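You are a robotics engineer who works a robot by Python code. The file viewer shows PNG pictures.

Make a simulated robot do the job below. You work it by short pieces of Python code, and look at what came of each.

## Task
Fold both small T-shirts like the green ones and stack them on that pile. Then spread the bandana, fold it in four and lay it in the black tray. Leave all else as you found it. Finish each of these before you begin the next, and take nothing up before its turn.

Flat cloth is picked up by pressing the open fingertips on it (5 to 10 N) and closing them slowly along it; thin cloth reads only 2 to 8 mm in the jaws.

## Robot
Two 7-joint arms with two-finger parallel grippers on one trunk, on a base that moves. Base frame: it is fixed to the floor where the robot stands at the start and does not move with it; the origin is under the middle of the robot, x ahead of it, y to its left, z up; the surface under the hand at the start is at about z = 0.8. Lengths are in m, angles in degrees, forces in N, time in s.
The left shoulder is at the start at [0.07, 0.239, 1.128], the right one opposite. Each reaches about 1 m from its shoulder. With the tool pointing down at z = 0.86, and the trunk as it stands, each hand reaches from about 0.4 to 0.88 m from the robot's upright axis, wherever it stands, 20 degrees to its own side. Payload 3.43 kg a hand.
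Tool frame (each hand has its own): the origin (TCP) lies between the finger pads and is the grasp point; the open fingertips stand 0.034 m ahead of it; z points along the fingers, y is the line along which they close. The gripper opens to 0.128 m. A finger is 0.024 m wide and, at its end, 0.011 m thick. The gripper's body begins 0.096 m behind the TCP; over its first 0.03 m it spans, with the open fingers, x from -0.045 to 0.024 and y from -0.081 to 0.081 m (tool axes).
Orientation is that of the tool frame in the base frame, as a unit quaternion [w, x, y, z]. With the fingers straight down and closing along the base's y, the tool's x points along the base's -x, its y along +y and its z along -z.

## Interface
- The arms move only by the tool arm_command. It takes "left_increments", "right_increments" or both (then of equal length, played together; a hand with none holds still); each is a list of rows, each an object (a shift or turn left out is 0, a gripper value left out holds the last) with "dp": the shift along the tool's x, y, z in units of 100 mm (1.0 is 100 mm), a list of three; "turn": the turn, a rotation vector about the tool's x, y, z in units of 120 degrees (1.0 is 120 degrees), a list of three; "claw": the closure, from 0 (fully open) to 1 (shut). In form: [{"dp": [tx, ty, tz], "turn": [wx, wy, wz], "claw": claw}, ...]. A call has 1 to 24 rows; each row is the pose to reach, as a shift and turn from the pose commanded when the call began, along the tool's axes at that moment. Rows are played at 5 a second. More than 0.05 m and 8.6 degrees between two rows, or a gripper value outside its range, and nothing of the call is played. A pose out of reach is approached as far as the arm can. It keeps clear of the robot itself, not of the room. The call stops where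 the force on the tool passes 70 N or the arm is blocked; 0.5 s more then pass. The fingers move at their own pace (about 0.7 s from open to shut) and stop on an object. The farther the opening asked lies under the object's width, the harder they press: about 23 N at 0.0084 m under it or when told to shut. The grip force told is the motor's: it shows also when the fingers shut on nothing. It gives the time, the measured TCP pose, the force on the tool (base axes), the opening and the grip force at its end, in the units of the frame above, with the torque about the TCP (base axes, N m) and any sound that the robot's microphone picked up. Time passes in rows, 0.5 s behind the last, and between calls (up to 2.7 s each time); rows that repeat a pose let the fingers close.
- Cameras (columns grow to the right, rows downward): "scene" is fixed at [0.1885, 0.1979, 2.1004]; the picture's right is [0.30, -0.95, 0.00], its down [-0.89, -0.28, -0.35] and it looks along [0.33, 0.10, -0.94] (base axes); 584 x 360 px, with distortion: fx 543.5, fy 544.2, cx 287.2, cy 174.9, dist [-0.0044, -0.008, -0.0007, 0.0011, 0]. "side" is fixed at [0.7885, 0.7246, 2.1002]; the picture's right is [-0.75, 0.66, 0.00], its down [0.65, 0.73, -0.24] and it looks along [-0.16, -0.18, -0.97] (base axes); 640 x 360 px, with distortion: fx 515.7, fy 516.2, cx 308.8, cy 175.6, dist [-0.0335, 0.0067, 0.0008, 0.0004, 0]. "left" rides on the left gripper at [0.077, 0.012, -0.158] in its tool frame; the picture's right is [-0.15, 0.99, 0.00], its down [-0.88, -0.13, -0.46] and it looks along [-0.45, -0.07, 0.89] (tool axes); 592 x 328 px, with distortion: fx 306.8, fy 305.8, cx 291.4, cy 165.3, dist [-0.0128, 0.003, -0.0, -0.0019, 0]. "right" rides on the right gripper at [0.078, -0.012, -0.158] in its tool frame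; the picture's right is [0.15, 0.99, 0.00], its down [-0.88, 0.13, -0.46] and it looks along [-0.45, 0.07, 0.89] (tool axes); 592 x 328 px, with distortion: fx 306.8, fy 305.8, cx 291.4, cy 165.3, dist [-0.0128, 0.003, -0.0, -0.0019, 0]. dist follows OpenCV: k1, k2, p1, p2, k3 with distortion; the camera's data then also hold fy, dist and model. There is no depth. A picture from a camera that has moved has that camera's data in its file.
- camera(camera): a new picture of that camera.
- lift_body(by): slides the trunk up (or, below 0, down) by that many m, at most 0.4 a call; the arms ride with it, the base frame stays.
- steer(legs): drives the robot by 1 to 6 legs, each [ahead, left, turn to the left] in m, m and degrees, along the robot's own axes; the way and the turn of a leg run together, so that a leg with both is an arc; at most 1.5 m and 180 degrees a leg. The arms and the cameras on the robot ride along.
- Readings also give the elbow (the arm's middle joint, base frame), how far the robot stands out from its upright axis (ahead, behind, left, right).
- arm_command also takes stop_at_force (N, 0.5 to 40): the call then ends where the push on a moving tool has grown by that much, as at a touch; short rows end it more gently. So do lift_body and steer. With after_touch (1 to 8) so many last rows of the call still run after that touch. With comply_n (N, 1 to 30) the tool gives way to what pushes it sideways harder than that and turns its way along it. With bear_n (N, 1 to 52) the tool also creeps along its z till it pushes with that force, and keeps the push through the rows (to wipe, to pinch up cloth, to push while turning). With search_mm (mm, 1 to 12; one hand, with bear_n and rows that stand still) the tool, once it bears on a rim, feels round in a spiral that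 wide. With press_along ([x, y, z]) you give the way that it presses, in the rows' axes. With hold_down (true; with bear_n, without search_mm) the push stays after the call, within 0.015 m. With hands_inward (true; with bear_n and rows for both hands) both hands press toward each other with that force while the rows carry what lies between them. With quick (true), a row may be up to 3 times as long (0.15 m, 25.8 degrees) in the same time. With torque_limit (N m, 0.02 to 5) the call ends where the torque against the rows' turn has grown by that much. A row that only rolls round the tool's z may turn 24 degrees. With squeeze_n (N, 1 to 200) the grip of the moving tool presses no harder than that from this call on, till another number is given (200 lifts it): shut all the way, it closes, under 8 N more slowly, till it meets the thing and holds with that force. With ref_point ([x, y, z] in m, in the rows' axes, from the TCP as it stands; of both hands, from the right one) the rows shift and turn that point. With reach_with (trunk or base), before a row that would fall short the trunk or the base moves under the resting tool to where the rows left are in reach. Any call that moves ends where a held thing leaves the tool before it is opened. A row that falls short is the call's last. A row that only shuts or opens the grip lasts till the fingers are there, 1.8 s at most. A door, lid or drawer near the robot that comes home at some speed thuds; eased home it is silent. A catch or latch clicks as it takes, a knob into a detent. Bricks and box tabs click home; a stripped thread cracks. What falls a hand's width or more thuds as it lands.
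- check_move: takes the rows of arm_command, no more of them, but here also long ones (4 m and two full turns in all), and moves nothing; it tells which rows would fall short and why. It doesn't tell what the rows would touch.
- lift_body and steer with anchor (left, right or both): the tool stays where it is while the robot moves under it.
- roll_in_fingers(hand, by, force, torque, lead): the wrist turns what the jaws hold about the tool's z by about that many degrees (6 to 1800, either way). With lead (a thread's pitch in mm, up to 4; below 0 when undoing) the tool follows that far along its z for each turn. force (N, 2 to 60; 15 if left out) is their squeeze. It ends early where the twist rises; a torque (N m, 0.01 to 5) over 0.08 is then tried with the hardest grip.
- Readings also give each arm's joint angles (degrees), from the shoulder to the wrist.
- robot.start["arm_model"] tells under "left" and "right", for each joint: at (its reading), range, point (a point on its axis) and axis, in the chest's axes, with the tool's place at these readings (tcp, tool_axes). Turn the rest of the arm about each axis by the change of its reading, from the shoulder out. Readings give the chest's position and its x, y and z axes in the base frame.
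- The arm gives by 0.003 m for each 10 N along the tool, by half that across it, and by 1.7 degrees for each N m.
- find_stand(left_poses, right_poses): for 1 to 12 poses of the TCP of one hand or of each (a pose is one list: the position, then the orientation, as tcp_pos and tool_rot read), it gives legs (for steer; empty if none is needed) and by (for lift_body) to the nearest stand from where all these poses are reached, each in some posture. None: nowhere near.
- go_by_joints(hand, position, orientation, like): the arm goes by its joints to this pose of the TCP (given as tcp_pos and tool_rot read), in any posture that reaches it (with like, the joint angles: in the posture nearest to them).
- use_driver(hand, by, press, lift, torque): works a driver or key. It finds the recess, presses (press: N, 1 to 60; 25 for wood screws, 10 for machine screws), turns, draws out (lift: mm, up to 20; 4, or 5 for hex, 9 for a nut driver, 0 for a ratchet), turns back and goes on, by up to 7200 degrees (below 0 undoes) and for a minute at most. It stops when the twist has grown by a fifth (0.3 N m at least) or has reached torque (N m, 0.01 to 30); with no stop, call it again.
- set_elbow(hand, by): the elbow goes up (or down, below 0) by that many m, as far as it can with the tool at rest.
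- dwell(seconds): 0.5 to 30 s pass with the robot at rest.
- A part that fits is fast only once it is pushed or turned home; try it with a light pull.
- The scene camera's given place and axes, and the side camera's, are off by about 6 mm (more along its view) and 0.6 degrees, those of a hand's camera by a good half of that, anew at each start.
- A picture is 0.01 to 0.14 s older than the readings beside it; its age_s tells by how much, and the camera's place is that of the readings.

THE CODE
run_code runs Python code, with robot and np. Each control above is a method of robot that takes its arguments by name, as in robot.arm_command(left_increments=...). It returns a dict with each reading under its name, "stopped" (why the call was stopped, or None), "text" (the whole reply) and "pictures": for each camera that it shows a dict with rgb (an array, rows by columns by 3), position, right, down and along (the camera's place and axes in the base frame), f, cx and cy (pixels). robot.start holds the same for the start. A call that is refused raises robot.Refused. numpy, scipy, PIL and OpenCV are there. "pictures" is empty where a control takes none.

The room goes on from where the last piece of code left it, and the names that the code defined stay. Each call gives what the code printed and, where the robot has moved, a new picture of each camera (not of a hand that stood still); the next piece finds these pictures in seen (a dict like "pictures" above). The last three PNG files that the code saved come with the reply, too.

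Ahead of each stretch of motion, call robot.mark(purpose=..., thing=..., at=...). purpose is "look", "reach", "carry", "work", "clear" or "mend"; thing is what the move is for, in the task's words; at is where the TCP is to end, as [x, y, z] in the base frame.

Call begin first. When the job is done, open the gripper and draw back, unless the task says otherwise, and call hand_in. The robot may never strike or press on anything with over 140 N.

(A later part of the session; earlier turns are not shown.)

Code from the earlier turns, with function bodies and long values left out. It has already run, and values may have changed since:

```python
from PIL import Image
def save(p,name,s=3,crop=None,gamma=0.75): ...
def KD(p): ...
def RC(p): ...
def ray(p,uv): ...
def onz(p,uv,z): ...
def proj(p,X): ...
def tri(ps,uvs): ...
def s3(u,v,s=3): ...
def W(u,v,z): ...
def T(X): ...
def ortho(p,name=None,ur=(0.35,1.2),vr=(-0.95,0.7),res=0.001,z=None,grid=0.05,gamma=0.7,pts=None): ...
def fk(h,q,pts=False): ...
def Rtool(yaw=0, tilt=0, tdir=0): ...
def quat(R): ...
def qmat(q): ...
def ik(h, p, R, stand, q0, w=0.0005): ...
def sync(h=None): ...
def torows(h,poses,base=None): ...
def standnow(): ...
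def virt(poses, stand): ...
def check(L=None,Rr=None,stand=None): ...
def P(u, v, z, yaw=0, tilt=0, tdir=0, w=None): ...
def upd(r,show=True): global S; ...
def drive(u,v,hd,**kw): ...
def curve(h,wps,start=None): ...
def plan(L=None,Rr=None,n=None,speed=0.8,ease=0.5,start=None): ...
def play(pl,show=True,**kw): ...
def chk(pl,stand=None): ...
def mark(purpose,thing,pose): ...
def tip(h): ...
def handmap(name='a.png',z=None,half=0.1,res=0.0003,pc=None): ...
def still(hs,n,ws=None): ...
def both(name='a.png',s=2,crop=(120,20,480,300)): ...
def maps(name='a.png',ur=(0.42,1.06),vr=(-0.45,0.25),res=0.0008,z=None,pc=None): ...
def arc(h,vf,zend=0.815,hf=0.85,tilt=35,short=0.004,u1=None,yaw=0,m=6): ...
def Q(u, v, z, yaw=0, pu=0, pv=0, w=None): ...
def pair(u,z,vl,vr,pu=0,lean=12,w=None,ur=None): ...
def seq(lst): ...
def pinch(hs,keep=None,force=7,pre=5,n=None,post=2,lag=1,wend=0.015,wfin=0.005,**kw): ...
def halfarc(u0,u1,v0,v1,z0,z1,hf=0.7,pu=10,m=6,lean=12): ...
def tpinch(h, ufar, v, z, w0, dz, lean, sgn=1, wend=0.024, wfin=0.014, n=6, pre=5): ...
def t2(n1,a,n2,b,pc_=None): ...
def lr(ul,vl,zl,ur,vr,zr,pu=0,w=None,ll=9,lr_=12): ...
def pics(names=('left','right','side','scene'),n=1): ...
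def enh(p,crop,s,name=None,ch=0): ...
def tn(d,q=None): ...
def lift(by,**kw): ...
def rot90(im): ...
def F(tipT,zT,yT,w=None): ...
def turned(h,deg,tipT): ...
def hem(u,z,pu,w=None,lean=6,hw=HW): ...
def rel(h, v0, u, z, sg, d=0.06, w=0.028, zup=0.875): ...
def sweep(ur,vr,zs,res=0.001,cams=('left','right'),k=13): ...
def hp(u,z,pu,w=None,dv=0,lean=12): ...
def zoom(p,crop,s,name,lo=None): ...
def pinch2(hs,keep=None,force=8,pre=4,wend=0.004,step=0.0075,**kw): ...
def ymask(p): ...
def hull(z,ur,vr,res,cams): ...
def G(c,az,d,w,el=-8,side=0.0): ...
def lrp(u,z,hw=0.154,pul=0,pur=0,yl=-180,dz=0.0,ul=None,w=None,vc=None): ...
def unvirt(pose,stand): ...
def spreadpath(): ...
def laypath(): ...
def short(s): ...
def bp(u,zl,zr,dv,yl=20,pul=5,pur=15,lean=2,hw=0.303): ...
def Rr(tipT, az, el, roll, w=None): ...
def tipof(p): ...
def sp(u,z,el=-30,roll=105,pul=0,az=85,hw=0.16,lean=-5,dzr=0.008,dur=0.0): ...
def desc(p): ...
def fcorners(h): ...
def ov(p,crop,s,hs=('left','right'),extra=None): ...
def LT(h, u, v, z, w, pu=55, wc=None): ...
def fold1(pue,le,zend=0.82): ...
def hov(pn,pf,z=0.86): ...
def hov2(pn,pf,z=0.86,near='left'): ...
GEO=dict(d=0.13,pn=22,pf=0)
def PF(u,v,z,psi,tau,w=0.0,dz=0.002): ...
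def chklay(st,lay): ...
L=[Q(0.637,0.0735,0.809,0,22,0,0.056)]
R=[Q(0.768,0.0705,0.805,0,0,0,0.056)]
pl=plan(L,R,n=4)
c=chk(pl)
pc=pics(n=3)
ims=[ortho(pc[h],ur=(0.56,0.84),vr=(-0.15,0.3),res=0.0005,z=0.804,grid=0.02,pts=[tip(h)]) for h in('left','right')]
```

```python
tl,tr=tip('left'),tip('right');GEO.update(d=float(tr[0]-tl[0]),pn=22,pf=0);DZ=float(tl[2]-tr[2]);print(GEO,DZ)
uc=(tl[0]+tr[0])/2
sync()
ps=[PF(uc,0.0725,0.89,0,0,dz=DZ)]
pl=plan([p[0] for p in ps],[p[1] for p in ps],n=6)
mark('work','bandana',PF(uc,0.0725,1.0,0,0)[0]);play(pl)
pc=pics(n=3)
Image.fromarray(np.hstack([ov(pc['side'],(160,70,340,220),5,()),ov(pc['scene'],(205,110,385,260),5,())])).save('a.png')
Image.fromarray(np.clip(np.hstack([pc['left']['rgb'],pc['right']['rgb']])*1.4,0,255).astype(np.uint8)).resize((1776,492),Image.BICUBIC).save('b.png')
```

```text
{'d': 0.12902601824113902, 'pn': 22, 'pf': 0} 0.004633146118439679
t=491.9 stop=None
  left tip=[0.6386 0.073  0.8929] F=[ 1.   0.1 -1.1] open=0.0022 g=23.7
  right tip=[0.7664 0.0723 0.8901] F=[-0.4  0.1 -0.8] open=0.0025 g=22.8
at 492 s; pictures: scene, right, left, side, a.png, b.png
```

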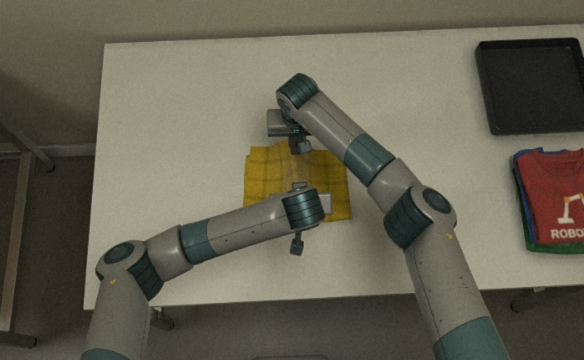

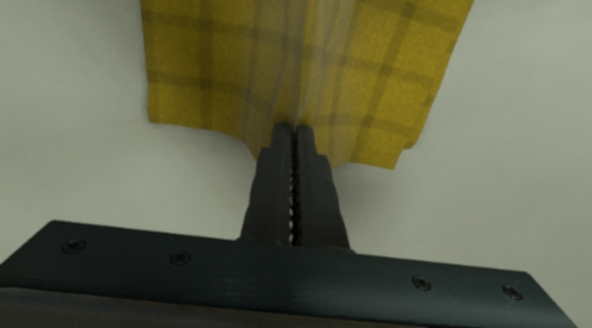

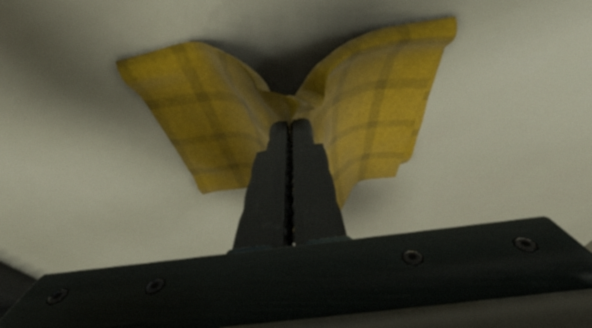

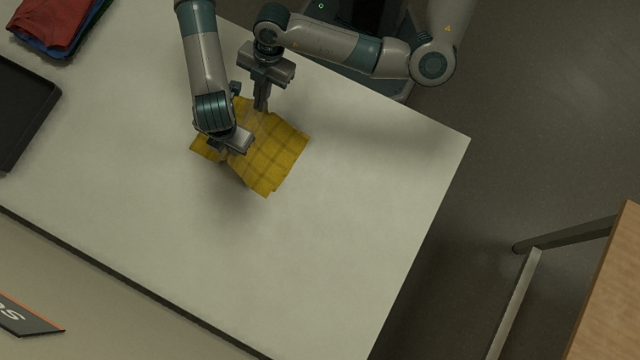

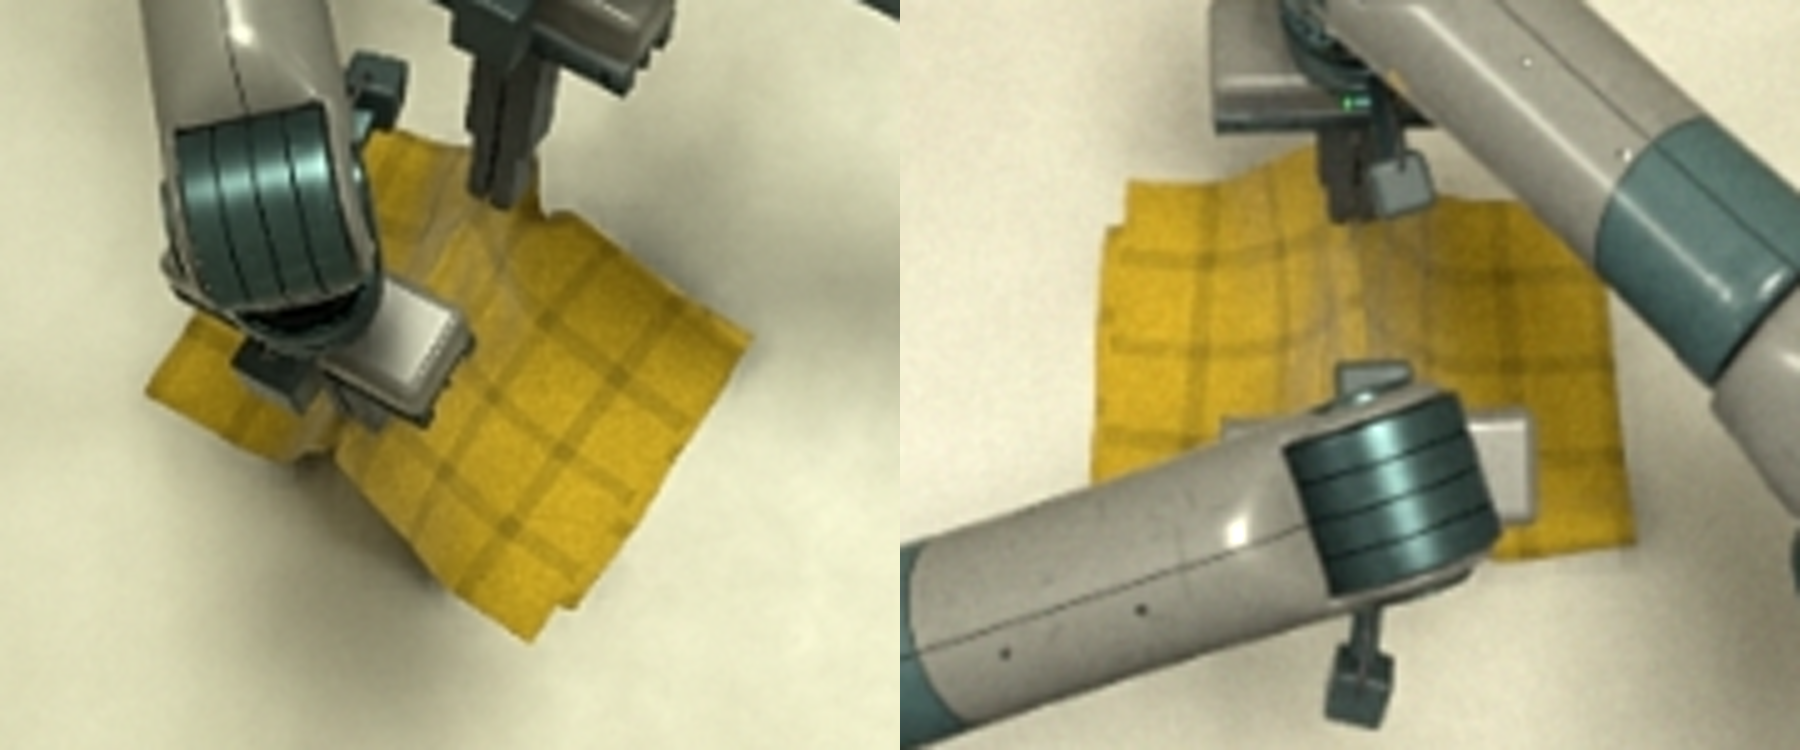

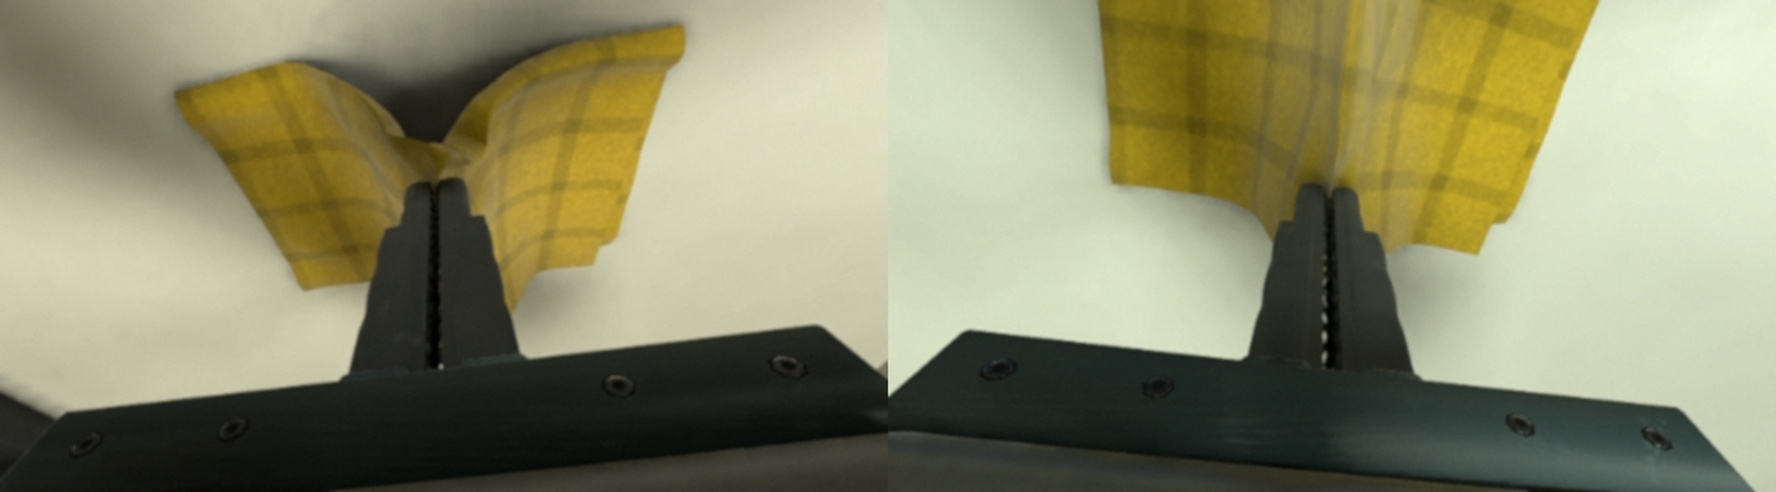

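```python
ST=(0.22,-0.33,-22,1.398)
pre=PF(0.99,-0.585,1.05,-90,30,dz=DZ)
e=[virt([p],ST)[0] for p in pre];print([desc(x) for x in e])
ps=[PF(uc,0.0725,0.98,0,0,dz=DZ),PF(0.72,0.08,1.03,-12,4,dz=DZ),PF(0.78,0.115,1.05,-42,16,dz=DZ)]
L=[p[0] for p in ps]+[e[0]];R=[p[1] for p in ps]+[e[1]]
pl=plan(L,R,speed=0.6);c=chk(pl);print(c)
d=[np.linalg.norm(T(a[0]+0.034*a[1][:,2])-T(b[0]+0.034*b[1][:,2])) for a,b in zip(pl['left'],pl['right'])];print(np.round(d,4))
```

```text
[(array([0.825, 0.21 , 1.054]), 'z', array([ 0.57, -0.17, -0.8 ]), 'y', array([0.8 , 0.32, 0.5 ]), 'x', array([-0.17,  0.93, -0.32]), 0.0), (array([0.873, 0.091, 1.05 ]), 'z', array([ 0.46,  0.19, -0.87]), 'y', array([0.8 , 0.32, 0.5 ]), 'x', array([-0.37,  0.93,  0.  ]), 0.0)]
N=20 every row is in reach
[0.1291 0.1291 0.1291 0.1291 0.1289 0.129  0.129  0.1283 0.1276 0.1272 0.1273 0.1279 0.1291 0.1302 0.1305 0.1303 0.1297 0.1293 0.1291 0.1291]
at 492 s; pictures: scene, side
```

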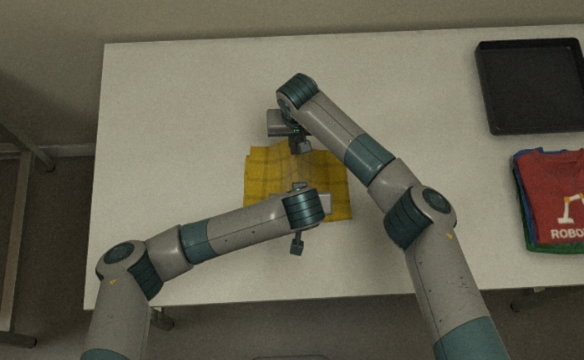

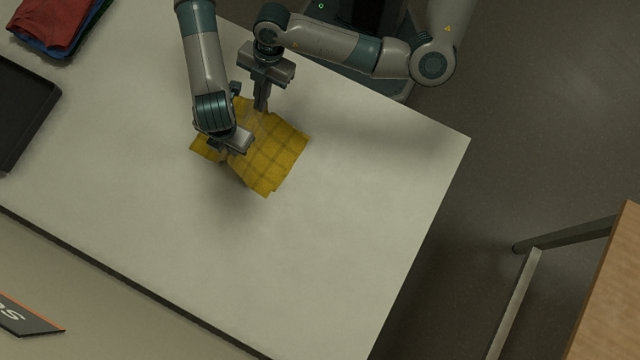

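```python
mark('work','bandana',L[-1]);play(pl)
pc=pics(n=3)
def around(p,X,r,s):
    x,y=proj(p,X)[0];x=int(np.clip(x,r,p['rgb'].shape[1]-r));y=int(np.clip(y,r,p['rgb'].shape[0]-r));return ov(p,(x-r,y-r,x+r,y+r),s,())
c0=W(*((tip('left')+tip('right'))/2-[0,0,0.08]))
Image.fromarray(np.hstack([around(pc[k],c0,80,5) for k in('side','scene')])).save('a.png')
Image.fromarray(np.clip(np.hstack([pc['left']['rgb'],pc['right']['rgb']])*1.4,0,255).astype(np.uint8)).resize((1776,492),Image.BICUBIC).save('b.png')
```

```text
t=496.9 stop=None
  left tip=[0.8247 0.2118 1.0517] F=[ 1.1 -1.4 -1. ] open=0.0022 g=23.2
  right tip=[0.8708 0.0908 1.0501] F=[-1.3  2.1 -0.1] open=0.0025 g=22.8
at 497 s; pictures: scene, right, left, side, a.png, b.png
```

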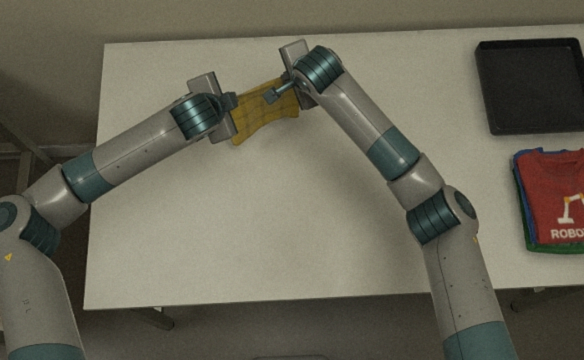

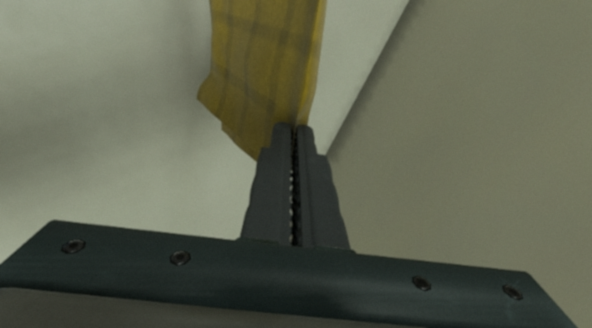

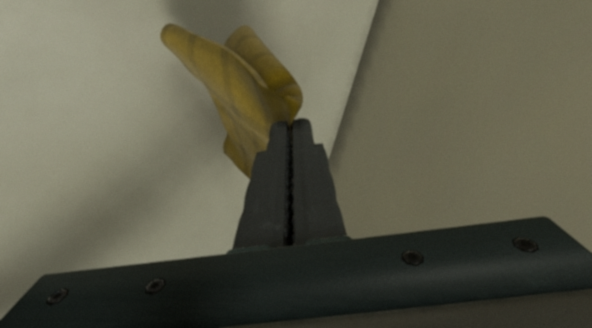

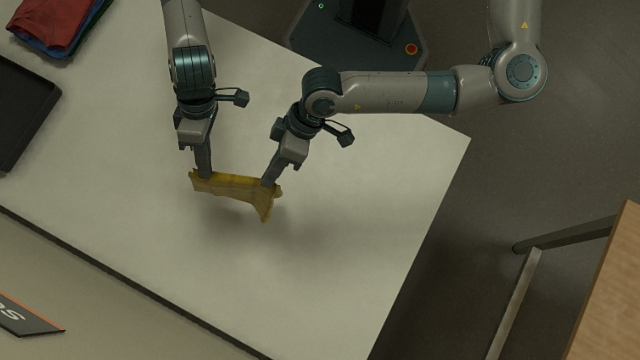

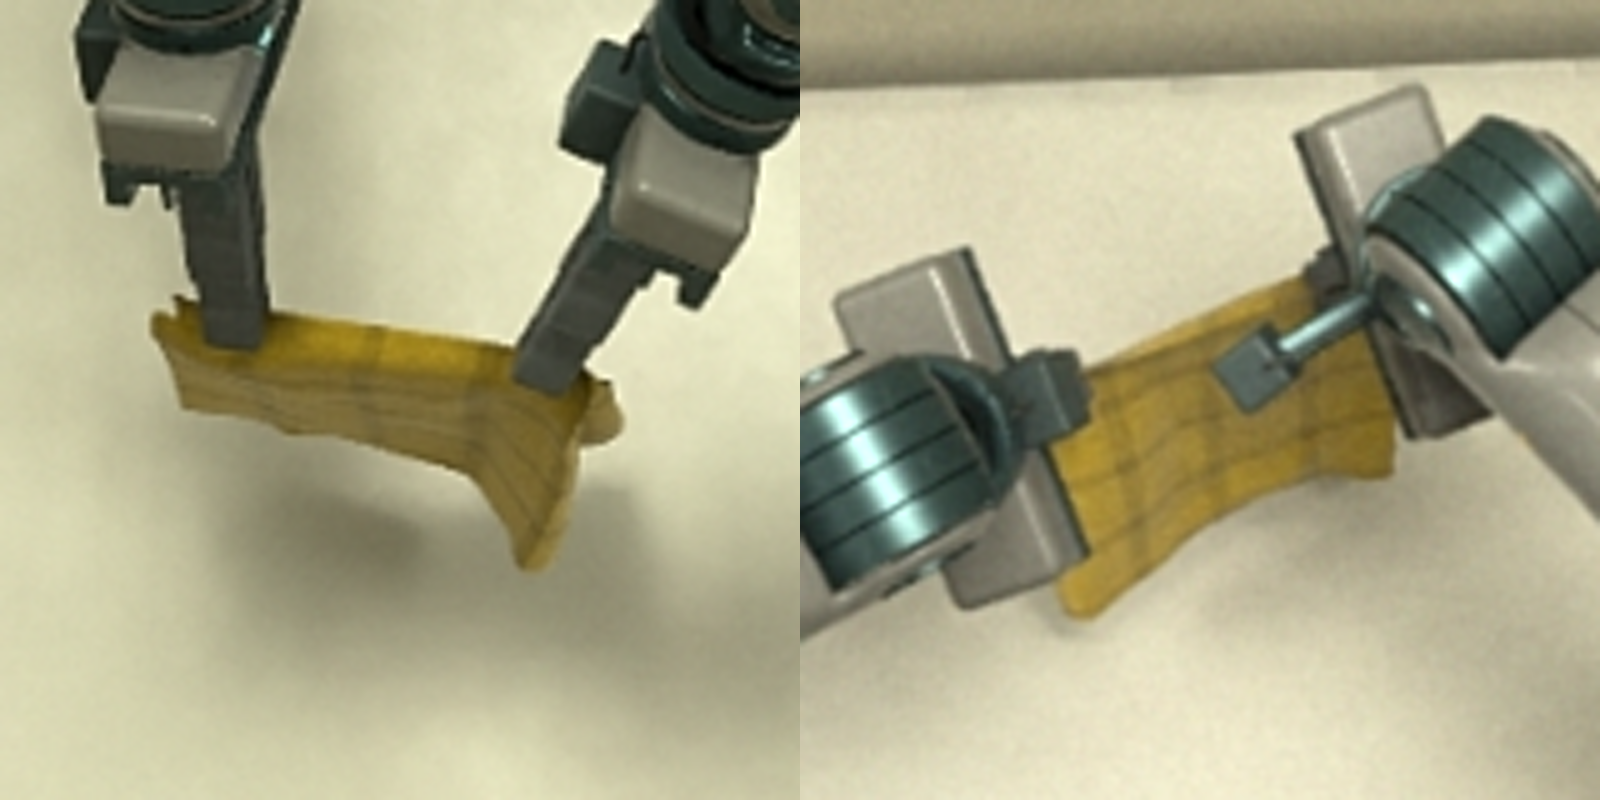

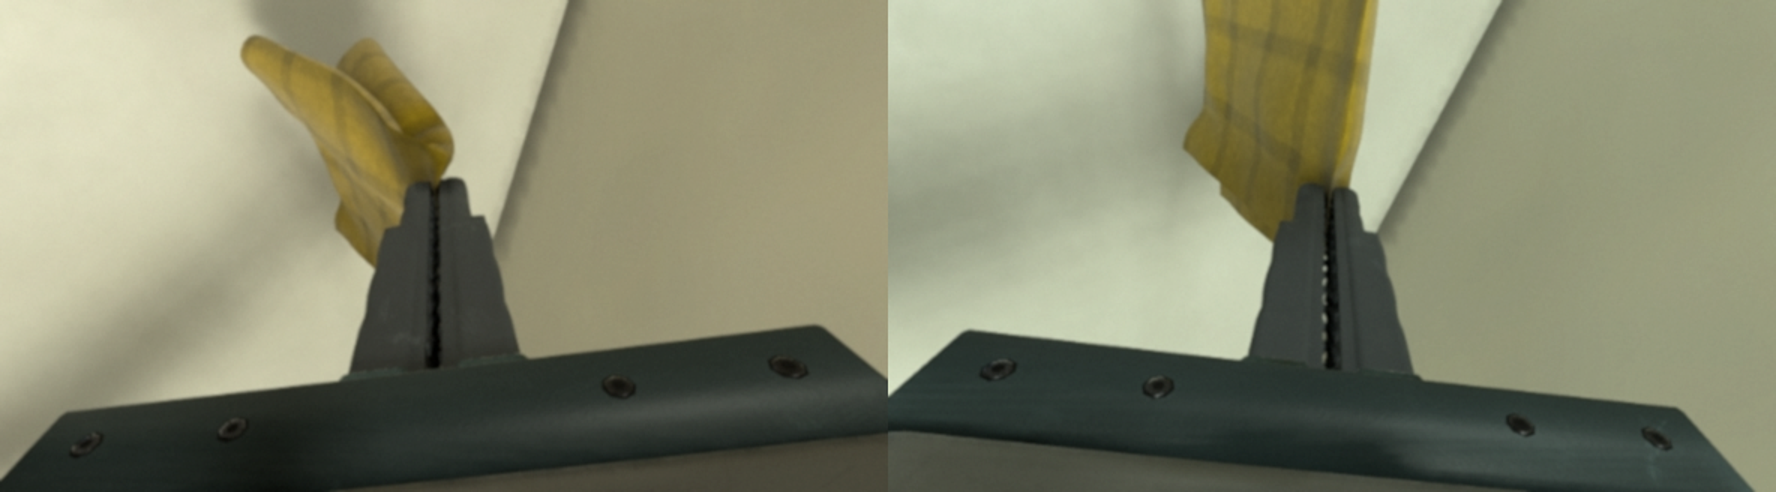

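```python
cen=(tip('left')+tip('right'))/2
def relp(X):
    d=np.array(X)-cen;a=np.radians(22);return np.round([d[0]*np.cos(a)+d[1]*np.sin(a),-d[0]*np.sin(a)+d[1]*np.cos(a),d[2]],3)
for nm,d in (('near tube',{'left':(166,30),'scene':(236,144)}),('near tube3',{'left':(166,30),'scene':(236,144),'side':(280,192)}),('far tube',{'left':(243,29),'side':(263,220)}),('right corner',{'right':(198,97),'scene':(298,116)})):
    X,e=tn(d);print(nm,X,relp(X),e)
Image.fromarray(np.hstack([ov(pc['scene'],(460,20,584,160),6,()),ov(pc['side'],(0,40,124,180),6,())])).save('a.png')
maps('b.png',ur=(0.74,1.16),vr=(-0.8,-0.38),res=0.0006,pc=pc,z=0.835)
```

```text
near tube [0.7988 0.2207 0.8524] [-0.019  0.083 -0.198] [[0.1, 0.1], [-0.0, 0.1]]
near tube3 [0.7936 0.2213 0.8646] [-0.024  0.085 -0.186] [[-1.7, 3.3], [-0.7, 0.0], [0.1, 1.0]]
far tube [0.8735 0.2237 0.8716] [ 0.051  0.057 -0.179] [[-1.1, 5.6], [1.8, 1.6]]
right corner [0.8799 0.0586 0.8343] [-0.005 -0.098 -0.217] [[-0.9, -1.9], [0.6, -0.7]]
at 497 s; pictures: a.png, b.png
```

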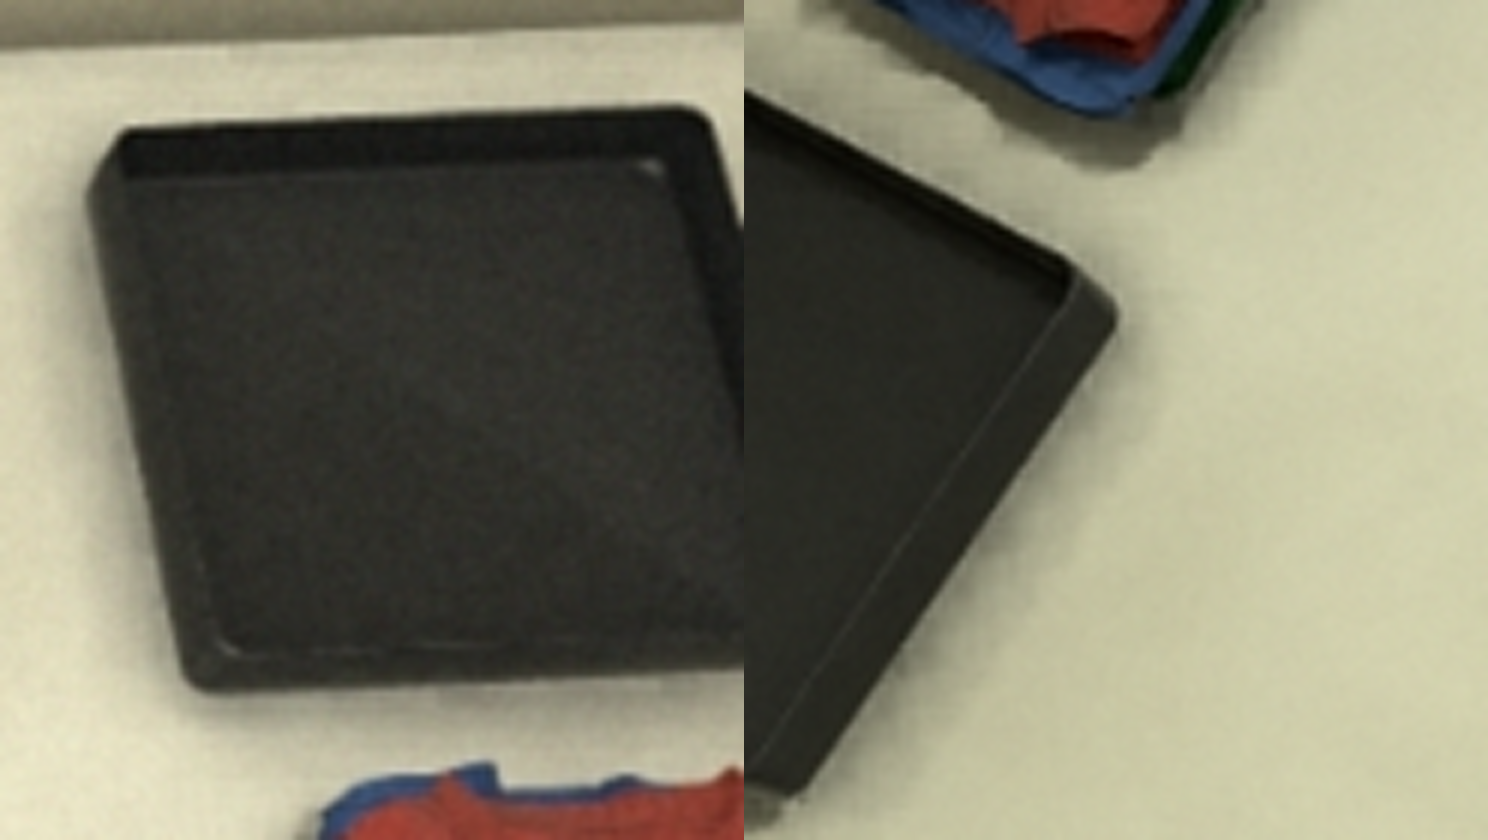

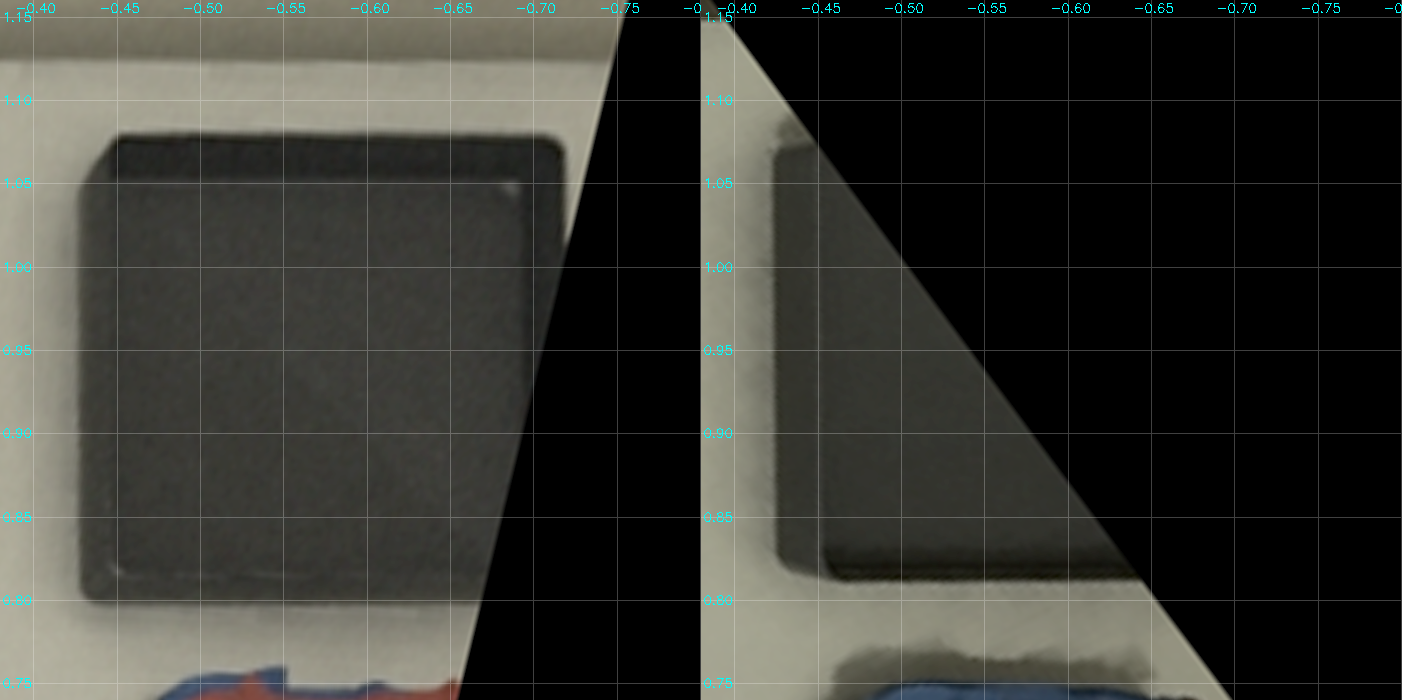

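```python
lay=[PF(1.04,-0.588,1.05,-90,36,dz=DZ),PF(1.105,-0.588,1.035,-90,48,dz=DZ),PF(1.105,-0.588,1.0,-90,48,dz=DZ),PF(1.04,-0.588,0.965,-90,44,dz=DZ),PF(0.98,-0.588,0.915,-90,36,dz=DZ),PF(0.925,-0.588,0.86,-90,26,dz=DZ),PF(0.878,-0.588,0.818,-90,16,dz=DZ)]
for st in ((0.22,-0.33,-22,1.398),(0.23,-0.34,-20,1.398),(0.24,-0.33,-22,1.398),(0.235,-0.345,-21,1.398)):
    print(st,check([p[0] for p in lay],[p[1] for p in lay],st)[:260])
```

```text
(0.22, -0.33, -22, 1.398) every row is in reach
(0.23, -0.34, -20, 1.398) every row is in reach
(0.24, -0.33, -22, 1.398) every row is in reach
(0.235, -0.345, -21, 1.398) every row is in reach
at 497 s; pictures: scene, side
```

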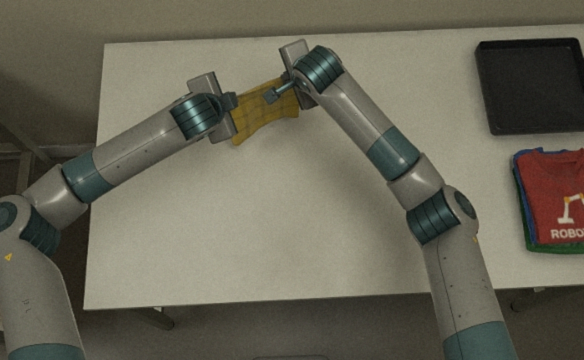

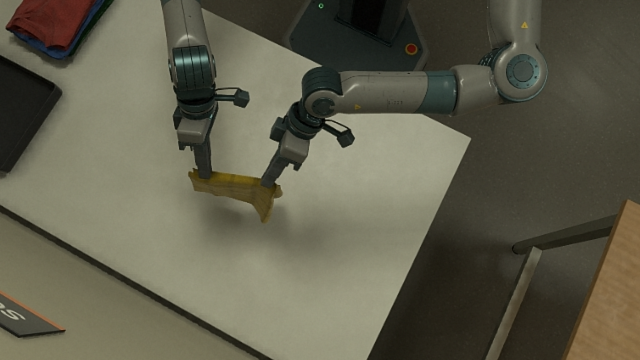

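```python
mark('carry','bandana',pre[0]);r=drive(0.225,-0.33,-22);print(r['stopped'])
pc=pics(n=3)
print(tip('left'),tip('right'))
ims=[ortho(pc[h],ur=(0.72,1.18),vr=(-0.8,-0.36),res=0.0008,z=0.835,grid=0.05) for h in('left','right','scene')]
Image.fromarray(np.clip(np.hstack(ims)*1.5,0,255).astype(np.uint8)).save('a.png')
```

```text
t=500.6 stop=None
  left tip=[ 1.0033 -0.5084  1.0519] F=[ 0.4 -0.7 -0.8] open=0.0022 g=22.9
  right tip=[ 1.0023 -0.6381  1.0499] F=[0.5 2.5 0.7] open=0.0025 g=23.4
stand [  0.233  -0.325 -21.3     1.397]
None
[ 1.0033 -0.5084  1.0519] [ 1.0023 -0.6381  1.0499]
at 501 s; pictures: scene, right, left, side, a.png
```

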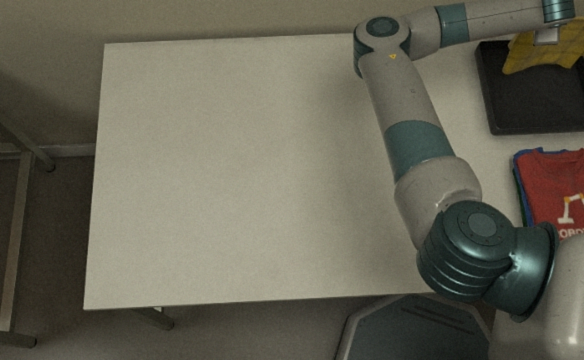

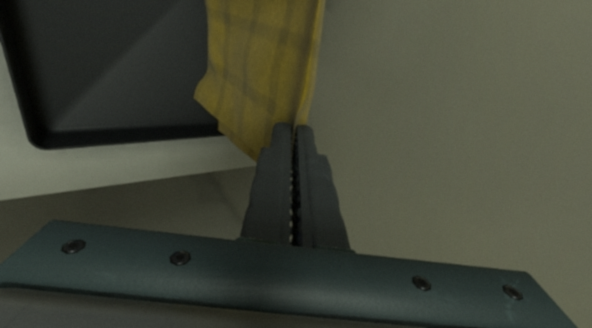

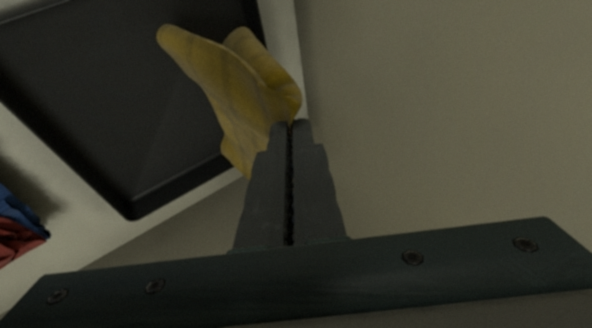

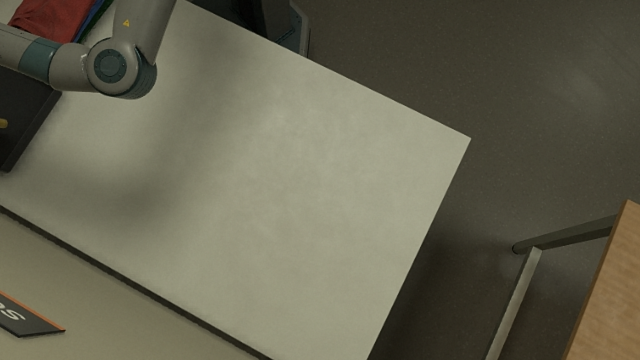

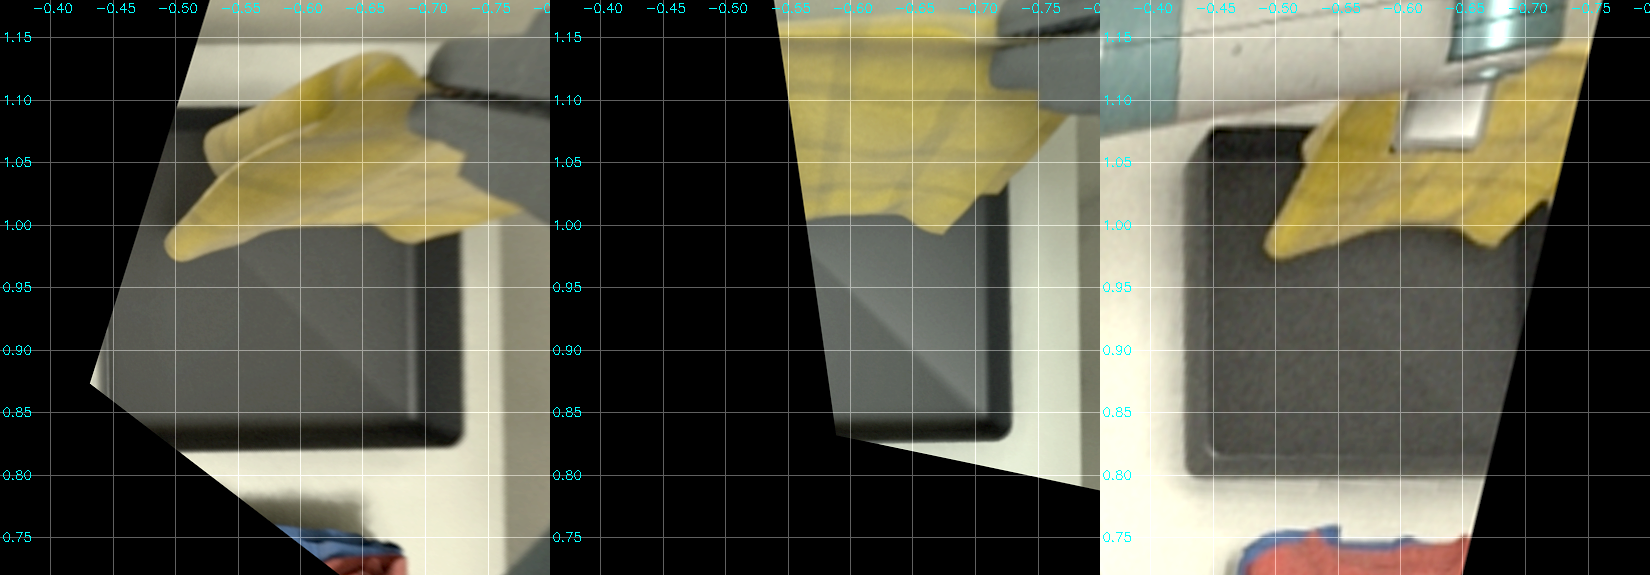

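```python
VC=-0.591
ps=[PF(1.07,-0.586,1.052,-90,41,dz=DZ),PF(1.112,VC,1.04,-90,48,dz=DZ),PF(1.112,VC,1.005,-90,48,dz=DZ)]
lay=[PF(1.045,VC,0.968,-90,45,dz=DZ),PF(0.985,VC,0.918,-90,37,dz=DZ),PF(0.93,VC,0.862,-90,27,dz=DZ),PF(0.885,VC,0.822,-90,17,dz=DZ)]
print(chk(plan([p[0] for p in ps+lay],[p[1] for p in ps+lay])))
pl=plan([p[0] for p in ps],[p[1] for p in ps],speed=0.4);c=chk(pl);print(c)
if 'every row' in c:
    mark('carry','bandana',lay[-1][0]);play(pl)
    pc=pics(n=3)
    Image.fromarray(np.clip(np.hstack([pc['left']['rgb'],pc['right']['rgb']])*1.6,0,255).astype(np.uint8)).resize((1776,492),Image.BICUBIC).save('b.png')
    Image.fromarray(np.hstack([ov(pc['scene'],(460,0,584,140),6,()),ov(pc['side'],(0,100,124,240),6,())])).save('a.png')
```

```text
N=13 every row is in reach
N=8 every row is in reach
t=503.0 stop=None
  left tip=[ 1.1124 -0.5267  1.0097] F=[ 0.5 -0.9 -0.2] open=0.0022 g=22.8
  right tip=[ 1.1124 -0.6559  1.005 ] F=[-0.5  2.4  0.9] open=0.0025 g=23.0
at 505 s; pictures: scene, right, left, side, b.png, a.png
```

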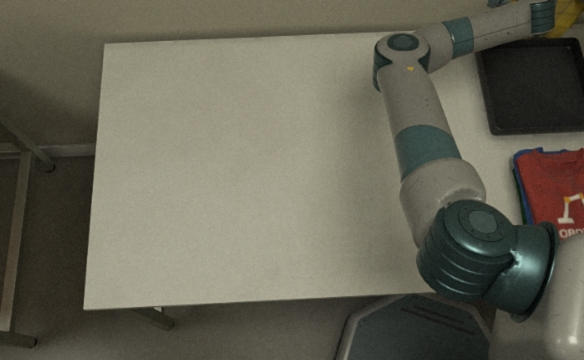

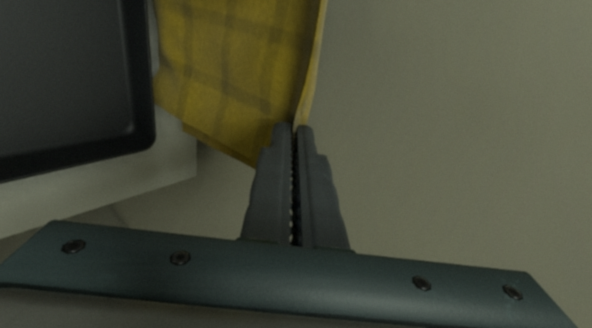

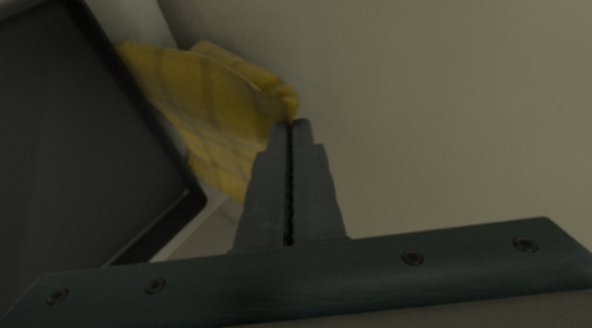

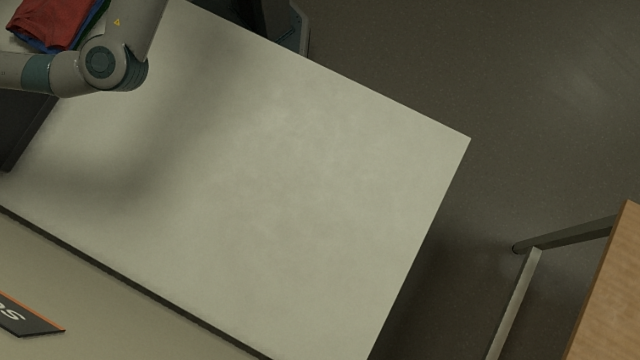

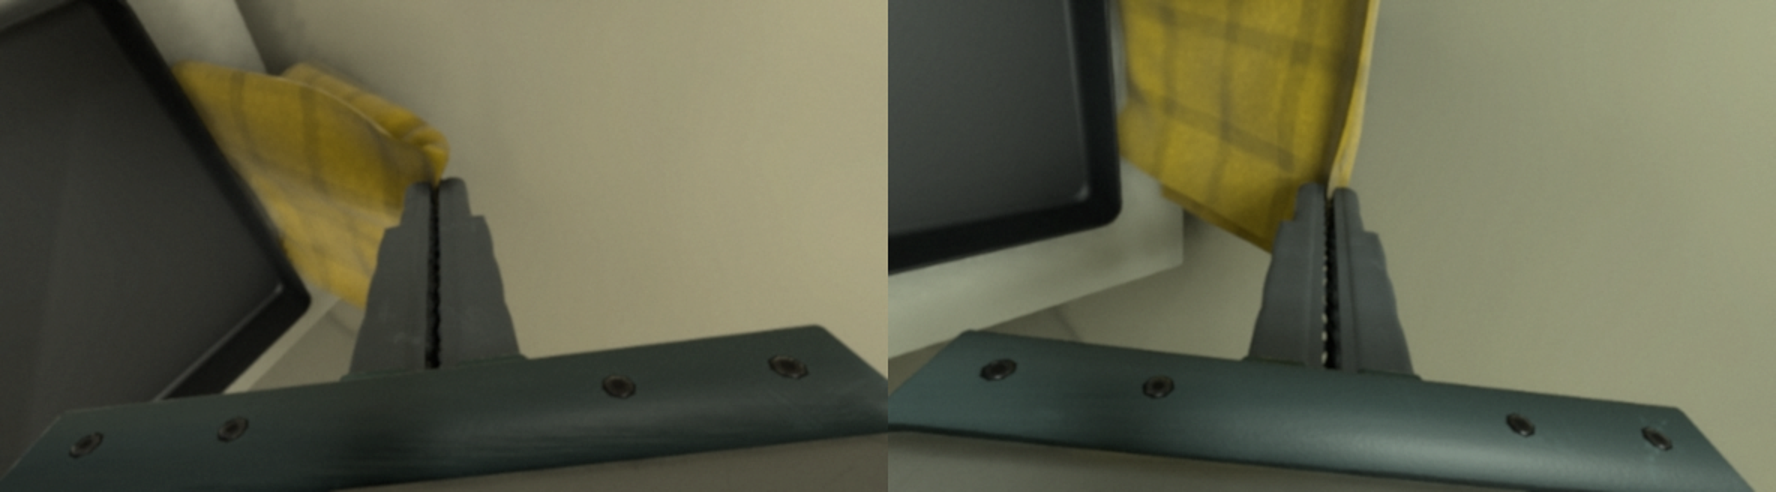

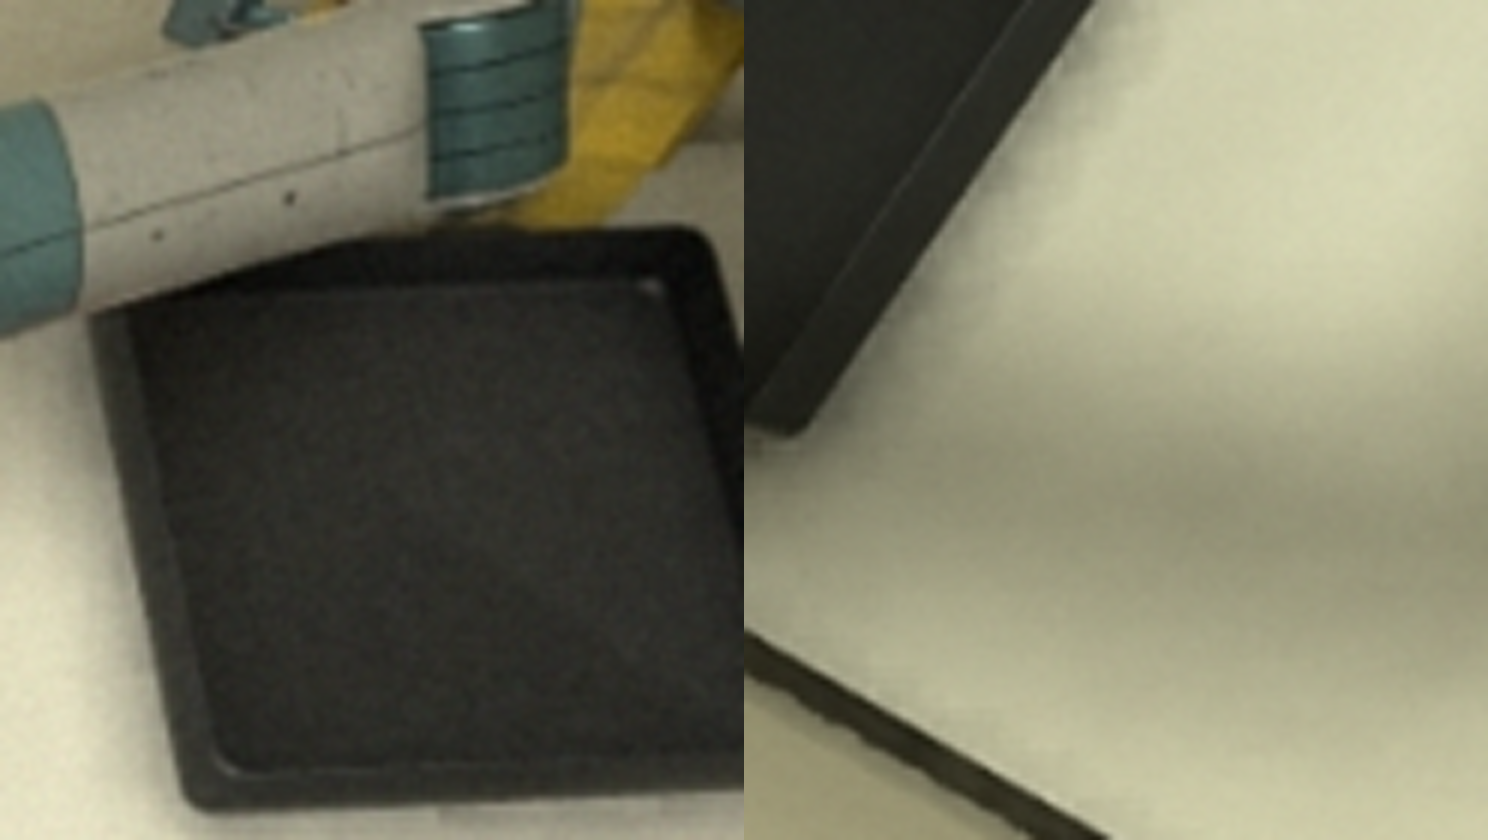

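```python
lay=[PF(1.05,VC,0.982,-90,47,dz=DZ),PF(0.985,VC,0.932,-90,40,dz=DZ),PF(0.93,VC,0.872,-90,29,dz=DZ),PF(0.888,VC,0.826,-90,17,dz=DZ)]
pl=plan([p[0] for p in lay],[p[1] for p in lay],n=16);c=chk(pl);print(c)
if 'every row' in c:
    play(pl)
    pc=pics(n=3)
    ims=[ortho(pc[h],ur=(0.78,1.14),vr=(-0.77,-0.41),res=0.0006,z=0.812,grid=0.05) for h in('left','right','scene')]
    Image.fromarray(np.clip(np.hstack(ims)*1.5,0,255).astype(np.uint8)).save('a.png')
    Image.fromarray(np.clip(np.hstack([pc['left']['rgb'],pc['right']['rgb']])*1.6,0,255).astype(np.uint8)).resize((1776,492),Image.BICUBIC).save('b.png')
```

```text
N=16 every row is in reach
t=508.7 stop=None
  left tip=[ 0.8886 -0.5271  0.8306] F=[ 1.2 -0.5 -0.6] open=0.0022 g=23.3
  right tip=[ 0.8881 -0.6563  0.8261] F=[0.1 2.3 0.4] open=0.0025 g=23.1
at 509 s; pictures: scene, right, left, side, a.png, b.png
```

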